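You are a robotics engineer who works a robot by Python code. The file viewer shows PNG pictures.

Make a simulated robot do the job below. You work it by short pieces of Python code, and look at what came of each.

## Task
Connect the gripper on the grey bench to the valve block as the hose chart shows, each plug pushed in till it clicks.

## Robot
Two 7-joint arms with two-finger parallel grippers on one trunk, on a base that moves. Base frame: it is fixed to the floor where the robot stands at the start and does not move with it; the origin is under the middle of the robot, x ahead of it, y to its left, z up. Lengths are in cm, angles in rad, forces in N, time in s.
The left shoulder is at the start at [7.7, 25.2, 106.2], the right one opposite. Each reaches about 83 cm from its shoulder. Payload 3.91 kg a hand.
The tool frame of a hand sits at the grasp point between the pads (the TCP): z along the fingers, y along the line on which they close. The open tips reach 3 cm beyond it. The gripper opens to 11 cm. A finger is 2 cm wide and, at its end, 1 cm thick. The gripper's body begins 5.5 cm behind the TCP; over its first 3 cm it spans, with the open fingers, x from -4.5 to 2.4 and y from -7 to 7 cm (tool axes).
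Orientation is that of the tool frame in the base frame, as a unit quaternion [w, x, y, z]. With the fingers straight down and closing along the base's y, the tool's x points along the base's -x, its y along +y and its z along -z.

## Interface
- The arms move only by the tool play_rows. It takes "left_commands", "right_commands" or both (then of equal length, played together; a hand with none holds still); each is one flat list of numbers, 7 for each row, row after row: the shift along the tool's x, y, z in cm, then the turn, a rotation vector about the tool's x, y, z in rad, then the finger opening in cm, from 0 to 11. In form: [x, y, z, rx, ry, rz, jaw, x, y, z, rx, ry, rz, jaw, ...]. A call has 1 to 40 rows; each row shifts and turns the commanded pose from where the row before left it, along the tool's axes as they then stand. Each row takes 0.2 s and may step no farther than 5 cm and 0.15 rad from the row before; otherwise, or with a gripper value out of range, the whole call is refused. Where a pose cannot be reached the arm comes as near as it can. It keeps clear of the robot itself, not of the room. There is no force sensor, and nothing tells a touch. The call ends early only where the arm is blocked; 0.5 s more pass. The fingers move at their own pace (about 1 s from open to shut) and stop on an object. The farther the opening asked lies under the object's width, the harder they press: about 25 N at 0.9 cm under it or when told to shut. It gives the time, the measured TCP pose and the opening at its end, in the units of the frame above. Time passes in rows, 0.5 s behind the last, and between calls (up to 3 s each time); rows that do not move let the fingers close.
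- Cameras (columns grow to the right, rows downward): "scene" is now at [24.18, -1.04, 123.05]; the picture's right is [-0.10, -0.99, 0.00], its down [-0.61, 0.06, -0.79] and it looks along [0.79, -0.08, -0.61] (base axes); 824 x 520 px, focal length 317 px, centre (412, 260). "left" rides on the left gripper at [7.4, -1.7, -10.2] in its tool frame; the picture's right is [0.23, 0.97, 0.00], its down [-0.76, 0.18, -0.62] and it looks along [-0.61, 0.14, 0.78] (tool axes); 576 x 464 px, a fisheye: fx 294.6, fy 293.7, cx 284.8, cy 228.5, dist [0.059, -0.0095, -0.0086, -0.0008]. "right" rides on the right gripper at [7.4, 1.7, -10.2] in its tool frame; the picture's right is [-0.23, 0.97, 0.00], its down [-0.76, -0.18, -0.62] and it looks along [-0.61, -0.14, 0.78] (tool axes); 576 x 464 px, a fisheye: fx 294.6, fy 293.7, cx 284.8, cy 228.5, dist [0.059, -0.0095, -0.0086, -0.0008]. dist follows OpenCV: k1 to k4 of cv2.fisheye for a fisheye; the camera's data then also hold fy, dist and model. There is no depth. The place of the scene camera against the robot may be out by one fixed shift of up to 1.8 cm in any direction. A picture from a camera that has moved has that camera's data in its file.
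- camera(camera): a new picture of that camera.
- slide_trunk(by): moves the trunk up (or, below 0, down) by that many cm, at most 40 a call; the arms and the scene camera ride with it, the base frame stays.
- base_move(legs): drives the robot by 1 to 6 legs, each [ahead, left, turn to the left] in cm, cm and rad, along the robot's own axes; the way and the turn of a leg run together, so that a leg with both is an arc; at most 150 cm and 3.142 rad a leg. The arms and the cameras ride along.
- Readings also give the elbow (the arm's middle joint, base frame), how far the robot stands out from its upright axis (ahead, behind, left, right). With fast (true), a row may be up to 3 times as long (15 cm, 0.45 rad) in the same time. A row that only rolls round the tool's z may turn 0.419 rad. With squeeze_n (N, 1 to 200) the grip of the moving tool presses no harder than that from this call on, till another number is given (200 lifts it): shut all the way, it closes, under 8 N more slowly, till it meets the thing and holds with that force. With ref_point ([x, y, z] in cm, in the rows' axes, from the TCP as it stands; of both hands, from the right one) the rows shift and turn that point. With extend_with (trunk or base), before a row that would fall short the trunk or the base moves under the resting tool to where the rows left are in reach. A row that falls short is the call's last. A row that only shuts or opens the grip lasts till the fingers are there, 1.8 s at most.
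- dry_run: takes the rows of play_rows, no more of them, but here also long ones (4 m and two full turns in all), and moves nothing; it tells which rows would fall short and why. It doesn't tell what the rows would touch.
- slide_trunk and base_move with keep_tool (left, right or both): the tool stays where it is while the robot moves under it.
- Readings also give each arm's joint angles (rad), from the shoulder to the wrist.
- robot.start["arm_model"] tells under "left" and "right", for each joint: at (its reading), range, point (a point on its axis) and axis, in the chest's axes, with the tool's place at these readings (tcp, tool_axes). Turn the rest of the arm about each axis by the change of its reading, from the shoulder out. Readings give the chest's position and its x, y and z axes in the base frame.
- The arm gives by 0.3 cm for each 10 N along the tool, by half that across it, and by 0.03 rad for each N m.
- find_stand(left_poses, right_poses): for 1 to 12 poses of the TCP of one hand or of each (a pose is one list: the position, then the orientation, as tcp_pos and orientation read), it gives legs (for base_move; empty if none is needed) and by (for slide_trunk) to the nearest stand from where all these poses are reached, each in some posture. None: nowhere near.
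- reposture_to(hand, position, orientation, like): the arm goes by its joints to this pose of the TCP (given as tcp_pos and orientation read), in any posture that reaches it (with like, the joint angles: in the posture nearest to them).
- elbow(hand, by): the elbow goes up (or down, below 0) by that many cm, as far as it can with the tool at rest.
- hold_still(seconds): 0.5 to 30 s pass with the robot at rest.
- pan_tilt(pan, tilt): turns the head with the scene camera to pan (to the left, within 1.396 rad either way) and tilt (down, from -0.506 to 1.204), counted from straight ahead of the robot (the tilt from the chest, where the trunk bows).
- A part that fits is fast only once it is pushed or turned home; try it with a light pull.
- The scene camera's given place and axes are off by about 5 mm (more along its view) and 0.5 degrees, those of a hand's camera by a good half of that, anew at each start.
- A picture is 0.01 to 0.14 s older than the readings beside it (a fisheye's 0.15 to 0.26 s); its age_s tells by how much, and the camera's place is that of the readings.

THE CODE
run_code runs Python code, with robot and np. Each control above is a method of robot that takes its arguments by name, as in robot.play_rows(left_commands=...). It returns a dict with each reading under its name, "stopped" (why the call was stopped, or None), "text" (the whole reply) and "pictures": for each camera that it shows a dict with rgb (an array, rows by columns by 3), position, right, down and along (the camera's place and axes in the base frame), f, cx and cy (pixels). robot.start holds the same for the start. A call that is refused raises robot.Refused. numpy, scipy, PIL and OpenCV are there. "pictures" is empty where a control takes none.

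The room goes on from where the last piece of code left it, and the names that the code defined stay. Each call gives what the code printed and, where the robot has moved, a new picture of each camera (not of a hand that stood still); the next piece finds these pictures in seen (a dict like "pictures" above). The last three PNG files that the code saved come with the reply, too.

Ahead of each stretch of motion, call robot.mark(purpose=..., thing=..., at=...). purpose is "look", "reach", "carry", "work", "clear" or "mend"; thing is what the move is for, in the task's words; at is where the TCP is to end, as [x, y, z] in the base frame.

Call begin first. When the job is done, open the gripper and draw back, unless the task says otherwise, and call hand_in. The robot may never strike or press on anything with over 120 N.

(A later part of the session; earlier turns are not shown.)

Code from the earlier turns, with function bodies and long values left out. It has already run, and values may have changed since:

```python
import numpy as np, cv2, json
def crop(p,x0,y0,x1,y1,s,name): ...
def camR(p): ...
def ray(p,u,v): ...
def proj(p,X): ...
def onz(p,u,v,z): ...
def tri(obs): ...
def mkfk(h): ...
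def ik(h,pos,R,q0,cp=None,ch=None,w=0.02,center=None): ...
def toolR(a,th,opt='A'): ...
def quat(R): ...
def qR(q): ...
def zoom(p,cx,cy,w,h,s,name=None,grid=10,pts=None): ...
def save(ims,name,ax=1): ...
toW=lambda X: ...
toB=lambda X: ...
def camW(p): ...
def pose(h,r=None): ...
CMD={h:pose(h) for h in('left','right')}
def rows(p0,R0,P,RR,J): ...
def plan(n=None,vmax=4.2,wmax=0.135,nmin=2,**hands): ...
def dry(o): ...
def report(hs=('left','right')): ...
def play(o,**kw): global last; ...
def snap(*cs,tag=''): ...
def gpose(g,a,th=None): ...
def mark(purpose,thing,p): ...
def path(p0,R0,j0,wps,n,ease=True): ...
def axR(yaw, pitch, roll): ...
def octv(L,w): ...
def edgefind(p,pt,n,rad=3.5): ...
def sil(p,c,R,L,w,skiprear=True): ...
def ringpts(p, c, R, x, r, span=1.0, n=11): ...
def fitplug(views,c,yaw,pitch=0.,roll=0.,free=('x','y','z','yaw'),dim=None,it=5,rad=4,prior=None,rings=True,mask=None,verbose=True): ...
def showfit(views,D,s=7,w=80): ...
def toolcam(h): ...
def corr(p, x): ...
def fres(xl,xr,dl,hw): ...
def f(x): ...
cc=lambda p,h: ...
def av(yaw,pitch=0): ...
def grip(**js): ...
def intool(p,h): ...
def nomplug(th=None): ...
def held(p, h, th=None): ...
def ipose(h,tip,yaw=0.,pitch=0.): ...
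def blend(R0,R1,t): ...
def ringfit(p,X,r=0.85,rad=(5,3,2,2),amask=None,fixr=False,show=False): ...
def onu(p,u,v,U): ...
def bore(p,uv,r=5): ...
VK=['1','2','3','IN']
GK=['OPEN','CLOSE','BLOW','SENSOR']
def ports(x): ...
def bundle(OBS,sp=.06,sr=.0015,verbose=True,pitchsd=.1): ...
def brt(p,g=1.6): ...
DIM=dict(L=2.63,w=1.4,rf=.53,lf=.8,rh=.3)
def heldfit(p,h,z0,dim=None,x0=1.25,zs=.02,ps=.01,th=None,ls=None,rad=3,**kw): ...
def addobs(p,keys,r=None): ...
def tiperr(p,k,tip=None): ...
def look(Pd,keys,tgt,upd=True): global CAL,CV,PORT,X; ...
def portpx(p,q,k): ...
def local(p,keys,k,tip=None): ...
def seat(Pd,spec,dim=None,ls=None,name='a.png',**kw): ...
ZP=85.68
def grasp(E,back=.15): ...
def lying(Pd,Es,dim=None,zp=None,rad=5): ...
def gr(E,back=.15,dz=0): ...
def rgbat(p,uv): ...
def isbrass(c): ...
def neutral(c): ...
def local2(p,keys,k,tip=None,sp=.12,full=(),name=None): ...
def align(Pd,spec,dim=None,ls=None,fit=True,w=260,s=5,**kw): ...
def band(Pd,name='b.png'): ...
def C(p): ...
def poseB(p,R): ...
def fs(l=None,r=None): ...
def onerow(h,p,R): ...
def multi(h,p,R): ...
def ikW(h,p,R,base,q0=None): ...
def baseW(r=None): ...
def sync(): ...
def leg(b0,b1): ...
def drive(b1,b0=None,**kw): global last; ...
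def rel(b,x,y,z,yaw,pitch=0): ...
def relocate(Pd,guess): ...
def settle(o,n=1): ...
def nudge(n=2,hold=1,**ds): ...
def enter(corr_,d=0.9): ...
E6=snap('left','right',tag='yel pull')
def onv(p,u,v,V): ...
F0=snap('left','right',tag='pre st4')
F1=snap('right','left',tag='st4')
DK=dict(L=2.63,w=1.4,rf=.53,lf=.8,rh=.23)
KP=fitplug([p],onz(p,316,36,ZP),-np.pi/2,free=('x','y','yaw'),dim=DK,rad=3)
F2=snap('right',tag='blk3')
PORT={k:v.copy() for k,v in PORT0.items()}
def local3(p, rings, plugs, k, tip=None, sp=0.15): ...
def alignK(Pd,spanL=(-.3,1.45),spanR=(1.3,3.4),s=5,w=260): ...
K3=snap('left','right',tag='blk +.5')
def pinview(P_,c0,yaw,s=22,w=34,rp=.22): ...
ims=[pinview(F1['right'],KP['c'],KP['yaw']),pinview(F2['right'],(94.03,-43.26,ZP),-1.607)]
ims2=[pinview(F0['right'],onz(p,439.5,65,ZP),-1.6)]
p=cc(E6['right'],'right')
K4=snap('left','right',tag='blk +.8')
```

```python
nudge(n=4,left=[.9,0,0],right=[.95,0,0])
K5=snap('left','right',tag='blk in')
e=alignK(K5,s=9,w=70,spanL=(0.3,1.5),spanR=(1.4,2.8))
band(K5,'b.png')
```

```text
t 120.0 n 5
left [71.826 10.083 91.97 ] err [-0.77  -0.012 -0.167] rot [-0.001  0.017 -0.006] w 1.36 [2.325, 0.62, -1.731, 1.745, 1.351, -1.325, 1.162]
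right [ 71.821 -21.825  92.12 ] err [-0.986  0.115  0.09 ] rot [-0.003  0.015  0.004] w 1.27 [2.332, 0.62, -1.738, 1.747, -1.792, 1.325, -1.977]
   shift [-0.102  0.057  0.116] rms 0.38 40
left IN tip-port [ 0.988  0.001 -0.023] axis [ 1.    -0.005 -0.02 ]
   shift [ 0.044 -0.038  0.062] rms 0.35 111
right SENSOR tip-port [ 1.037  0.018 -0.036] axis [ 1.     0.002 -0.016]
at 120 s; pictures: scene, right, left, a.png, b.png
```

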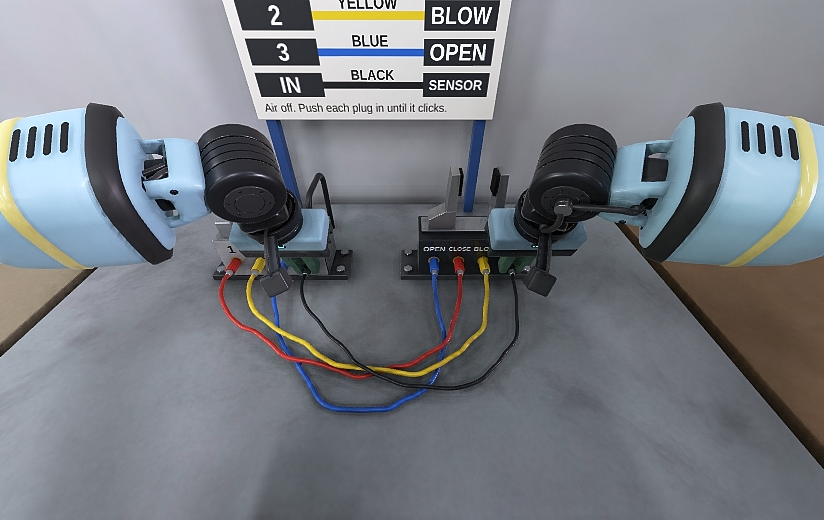

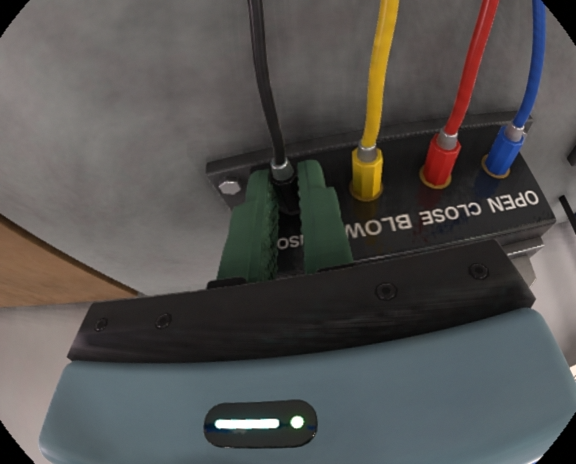

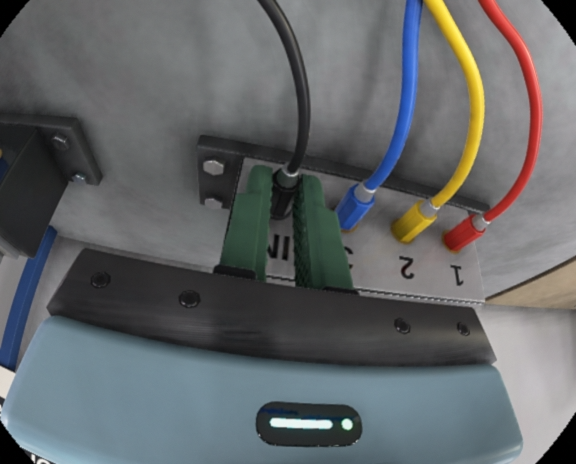

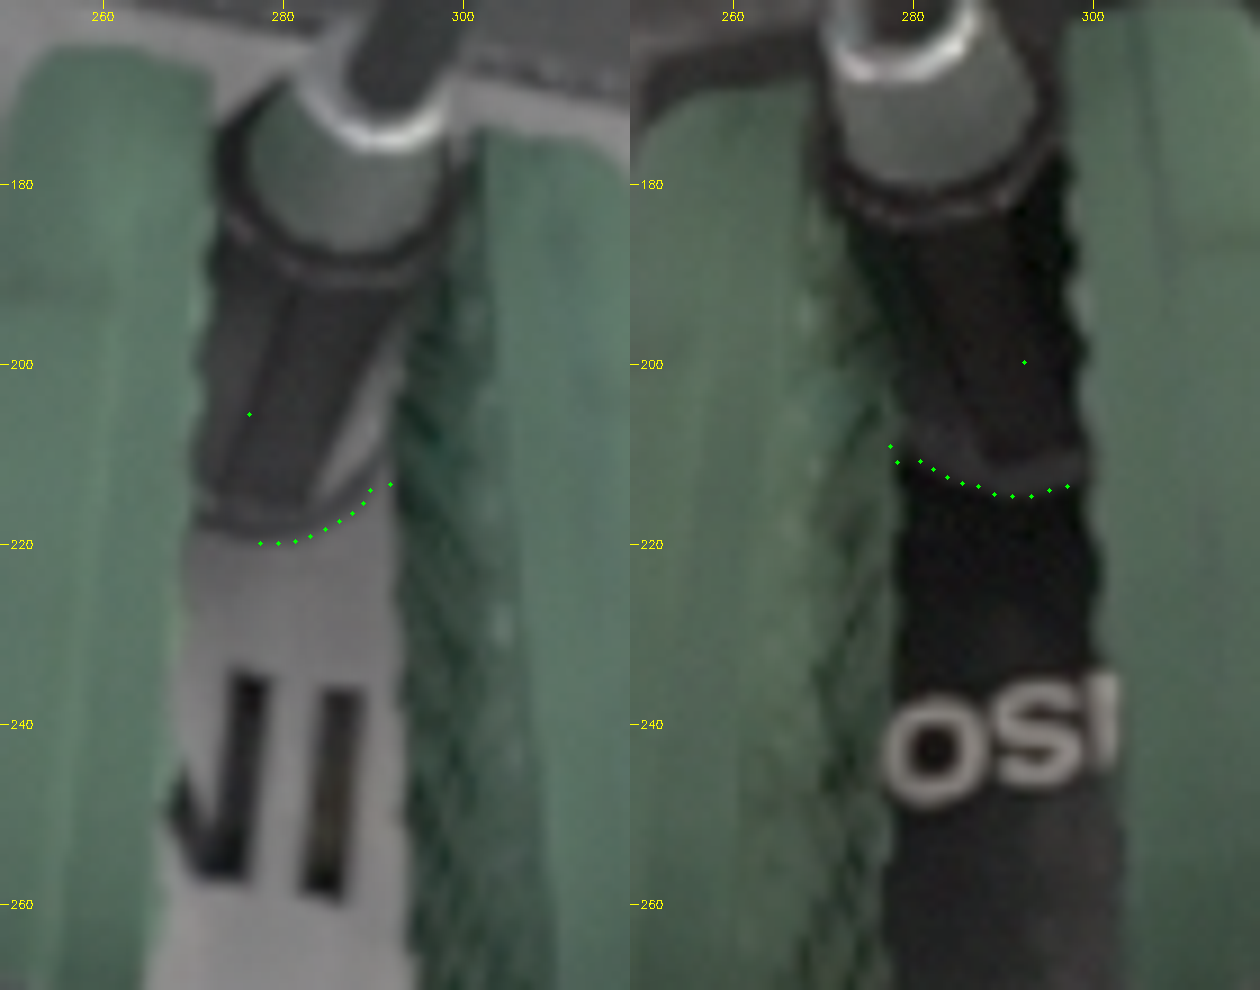

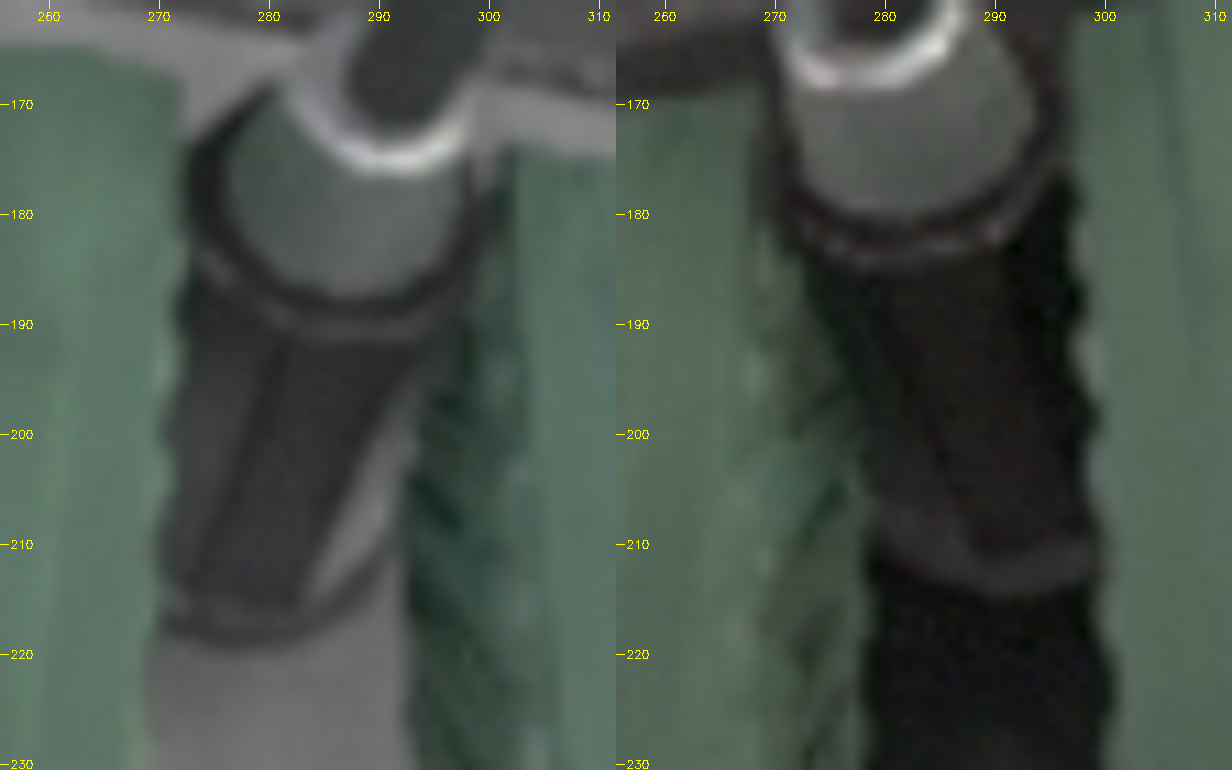

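```python
mark("work","light pull on the black plugs",CMD['left'][0]-[1.05,0,0])
nudge(n=3,left=[-1.07,0,0],right=[-1.05,0,0])
K6=snap('left','right',tag='blk pull')
e=alignK(K6,s=9,w=70,spanL=(0.3,1.5),spanR=(1.4,2.8))
band(K6,'a.png')
```

```text
t 120.9 n 4
left [71.812 10.152 91.95 ] err [ 0.286  0.056 -0.187] rot [-0.002 -0.003 -0.002] w 1.36 [2.327, 0.632, -1.73, 1.78, 1.319, -1.321, 1.194]
right [ 71.829 -21.915  92.09 ] err [0.072 0.024 0.06 ] rot [-0.002 -0.003  0.004] w 1.27 [2.334, 0.634, -1.738, 1.78, -1.819, 1.319, -1.951]
   shift [-0.133  0.003  0.047] rms 0.47 40
left IN tip-port [ 1.103  0.021 -0.039] axis [1.    0.001 0.004]
   shift [-0.002  0.118  0.054] rms 0.35 111
right SENSOR tip-port [ 1.026  0.011 -0.006] axis [1.    0.003 0.004]
at 121 s; pictures: scene, a.png
```

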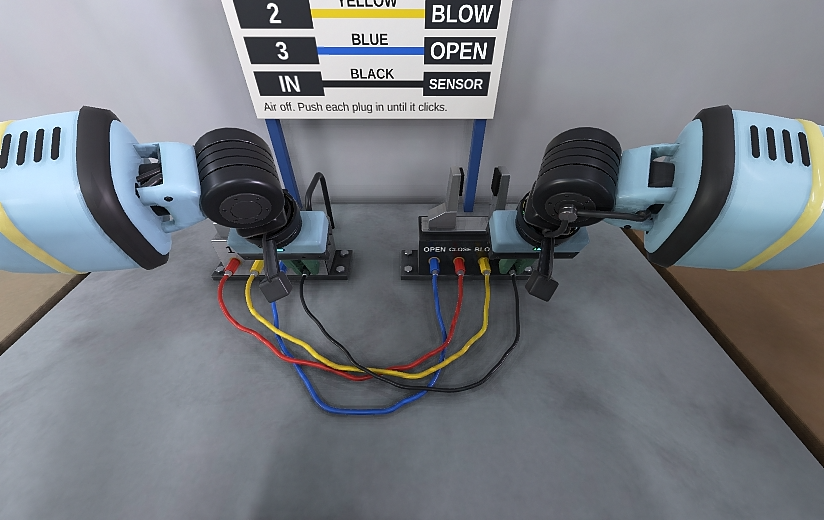

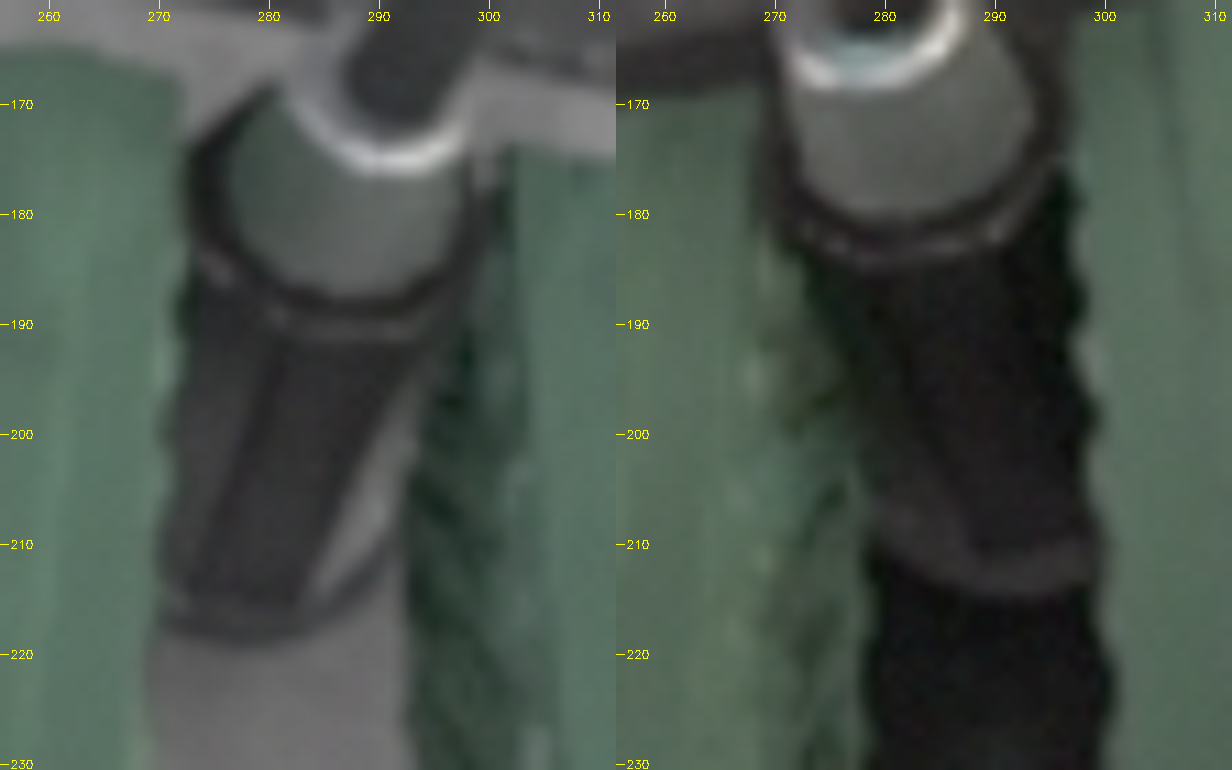

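```python
mark("clear","black plugs",CMD['left'][0]+[-12,6,17])
grip(left=2.7,right=2.7)
wp={h:[(CMD[h][0]+[-1.3,0,4.2],CMD[h][1],2.9,.3),(CMD[h][0]+[-9,dv,15],CMD[h][1],11,1)] for h,dv in(('left',3),('right',-3))}
o=settle(plan(**wp));dry(o);play(o)
K7=snap('left','right','scene',tag='end')
pl_=proj(cc(K7['left'],'left'),(PORT['2']+PORT['3'])/2);pr_=proj(cc(K7['right'],'right'),(PORT['CLOSE']+PORT['BLOW'])/2)
save([zoom(brt(K7['left'],1.3),*pl_,170,80,8,grid=0),zoom(brt(K7['right'],1.5),*pr_,170,80,8,grid=0)],'a.png',0)
```

```text
t 121.6 n 1
left [71.467 10.042 92.   ] err [-0.059 -0.054 -0.137] rot [-0.003  0.003 -0.   ] w 2.72 [2.328, 0.634, -1.728, 1.784, 1.33, -1.328, 1.192]
right [ 71.744 -21.901  91.87 ] err [-0.013  0.038 -0.16 ] rot [-0.002  0.003  0.004] w 2.69 [2.332, 0.634, -1.737, 1.777, -1.812, 1.321, -1.957]
7 rows: every row is in reach
t 123.4 n 7
left [ 62.439  12.972 106.96 ] err [-0.087 -0.124 -0.177] rot [ 0.001  0.003 -0.003] w 10.98 [2.609, 0.785, -1.569, 2.0, 1.627, -1.593, 1.213]
right [ 62.649 -24.92  106.92 ] err [-0.108  0.02  -0.11 ] rot [ 0.001  0.003 -0.003] w 10.98 [2.618, 0.787, -1.58, 1.995, -1.511, 1.587, -1.93]
at 123 s; pictures: scene, right, left, a.png
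```

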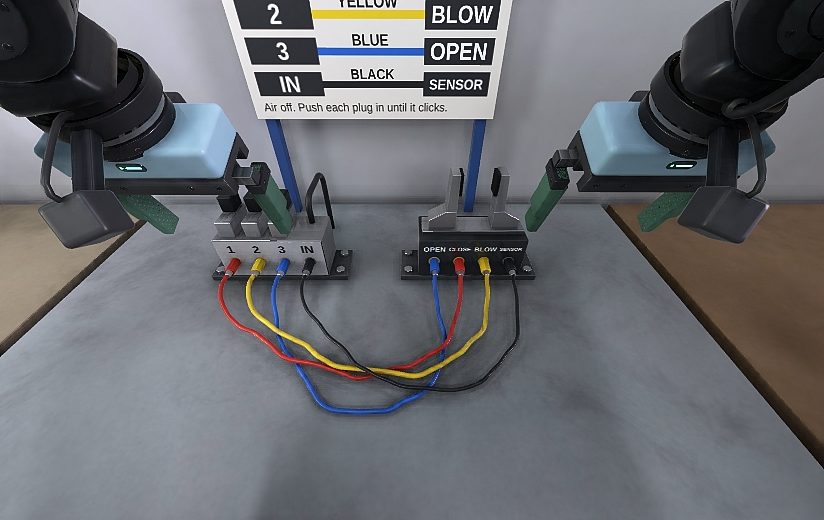

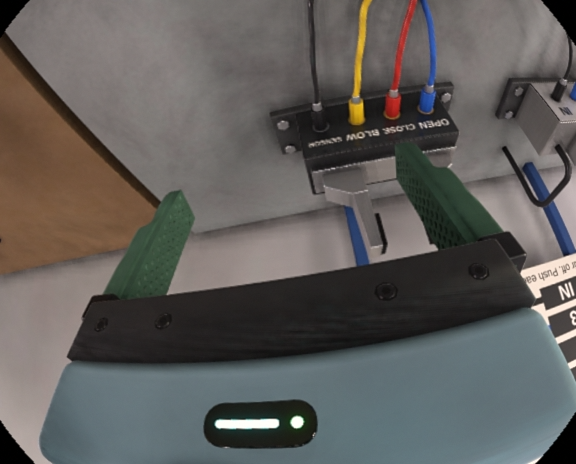

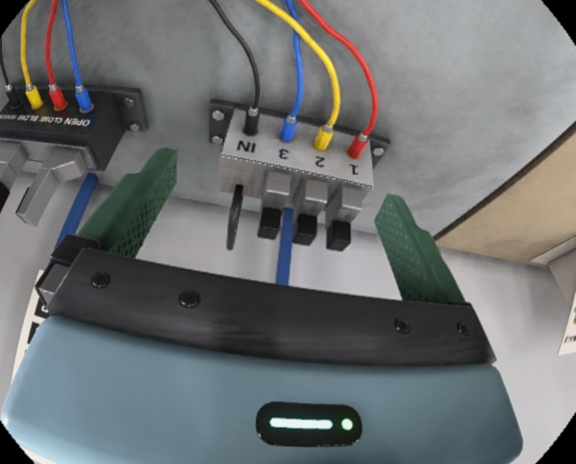

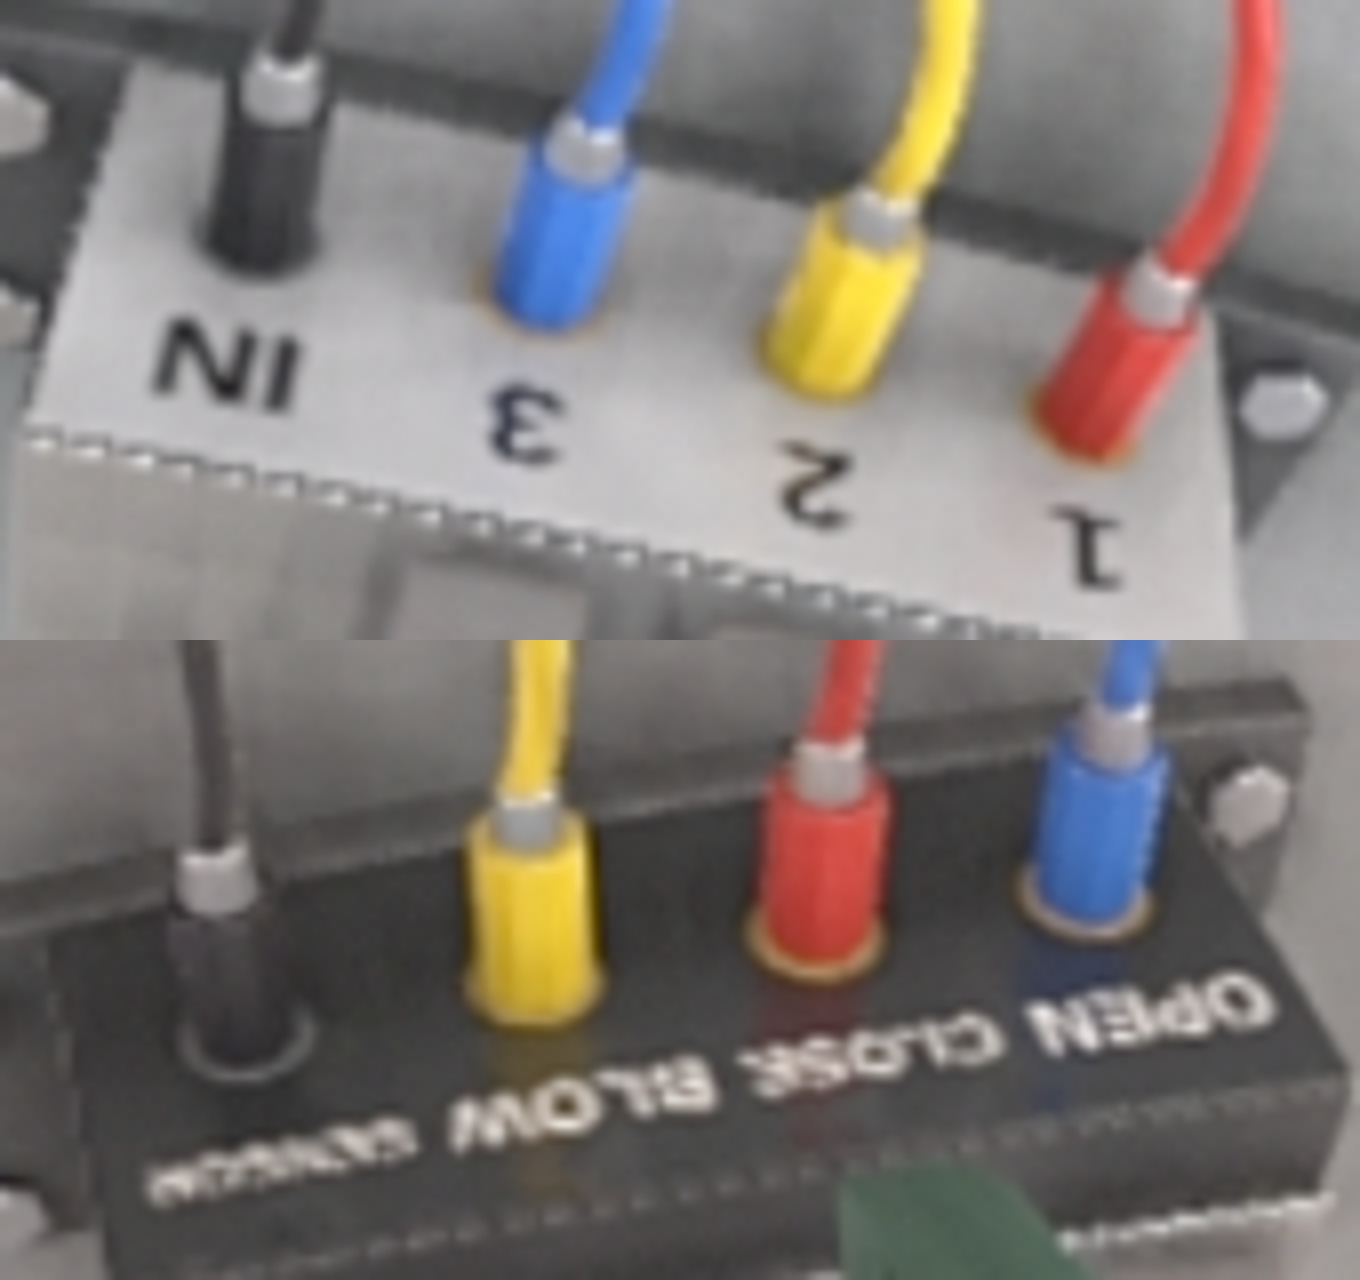

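```python
for h,keys in(('left',VK),('right',GK)):
    p=cc(K7[h],h)
    for k in keys:
        c0=PORT[k]+[-1.315,0,0]
        E=fitplug([p],c0,0.,free=('x','y'),dim=dict(DK,w=1.33) if k in('IN','SENSOR') else DIM,rad=2.5,it=5,verbose=False)
        print(h,k,(E['c']-c0).round(2))
```

```text
left 1 [ 0.03 -0.13  0.  ]
left 2 [ 0.06 -0.11  0.  ]
left 3 [ 0.02 -0.05  0.  ]
left IN [ 0.11 -0.03  0.  ]
right OPEN [-0.07 -0.09  0.  ]
right CLOSE [-0.11 -0.07  0.  ]
right BLOW [ 0.   -0.05  0.  ]
right SENSOR [-0.11 -0.09  0.  ]
at 123 s; pictures: none, as the robot has not moved
```

Request:
hand_in()

```text
Handed in.
```

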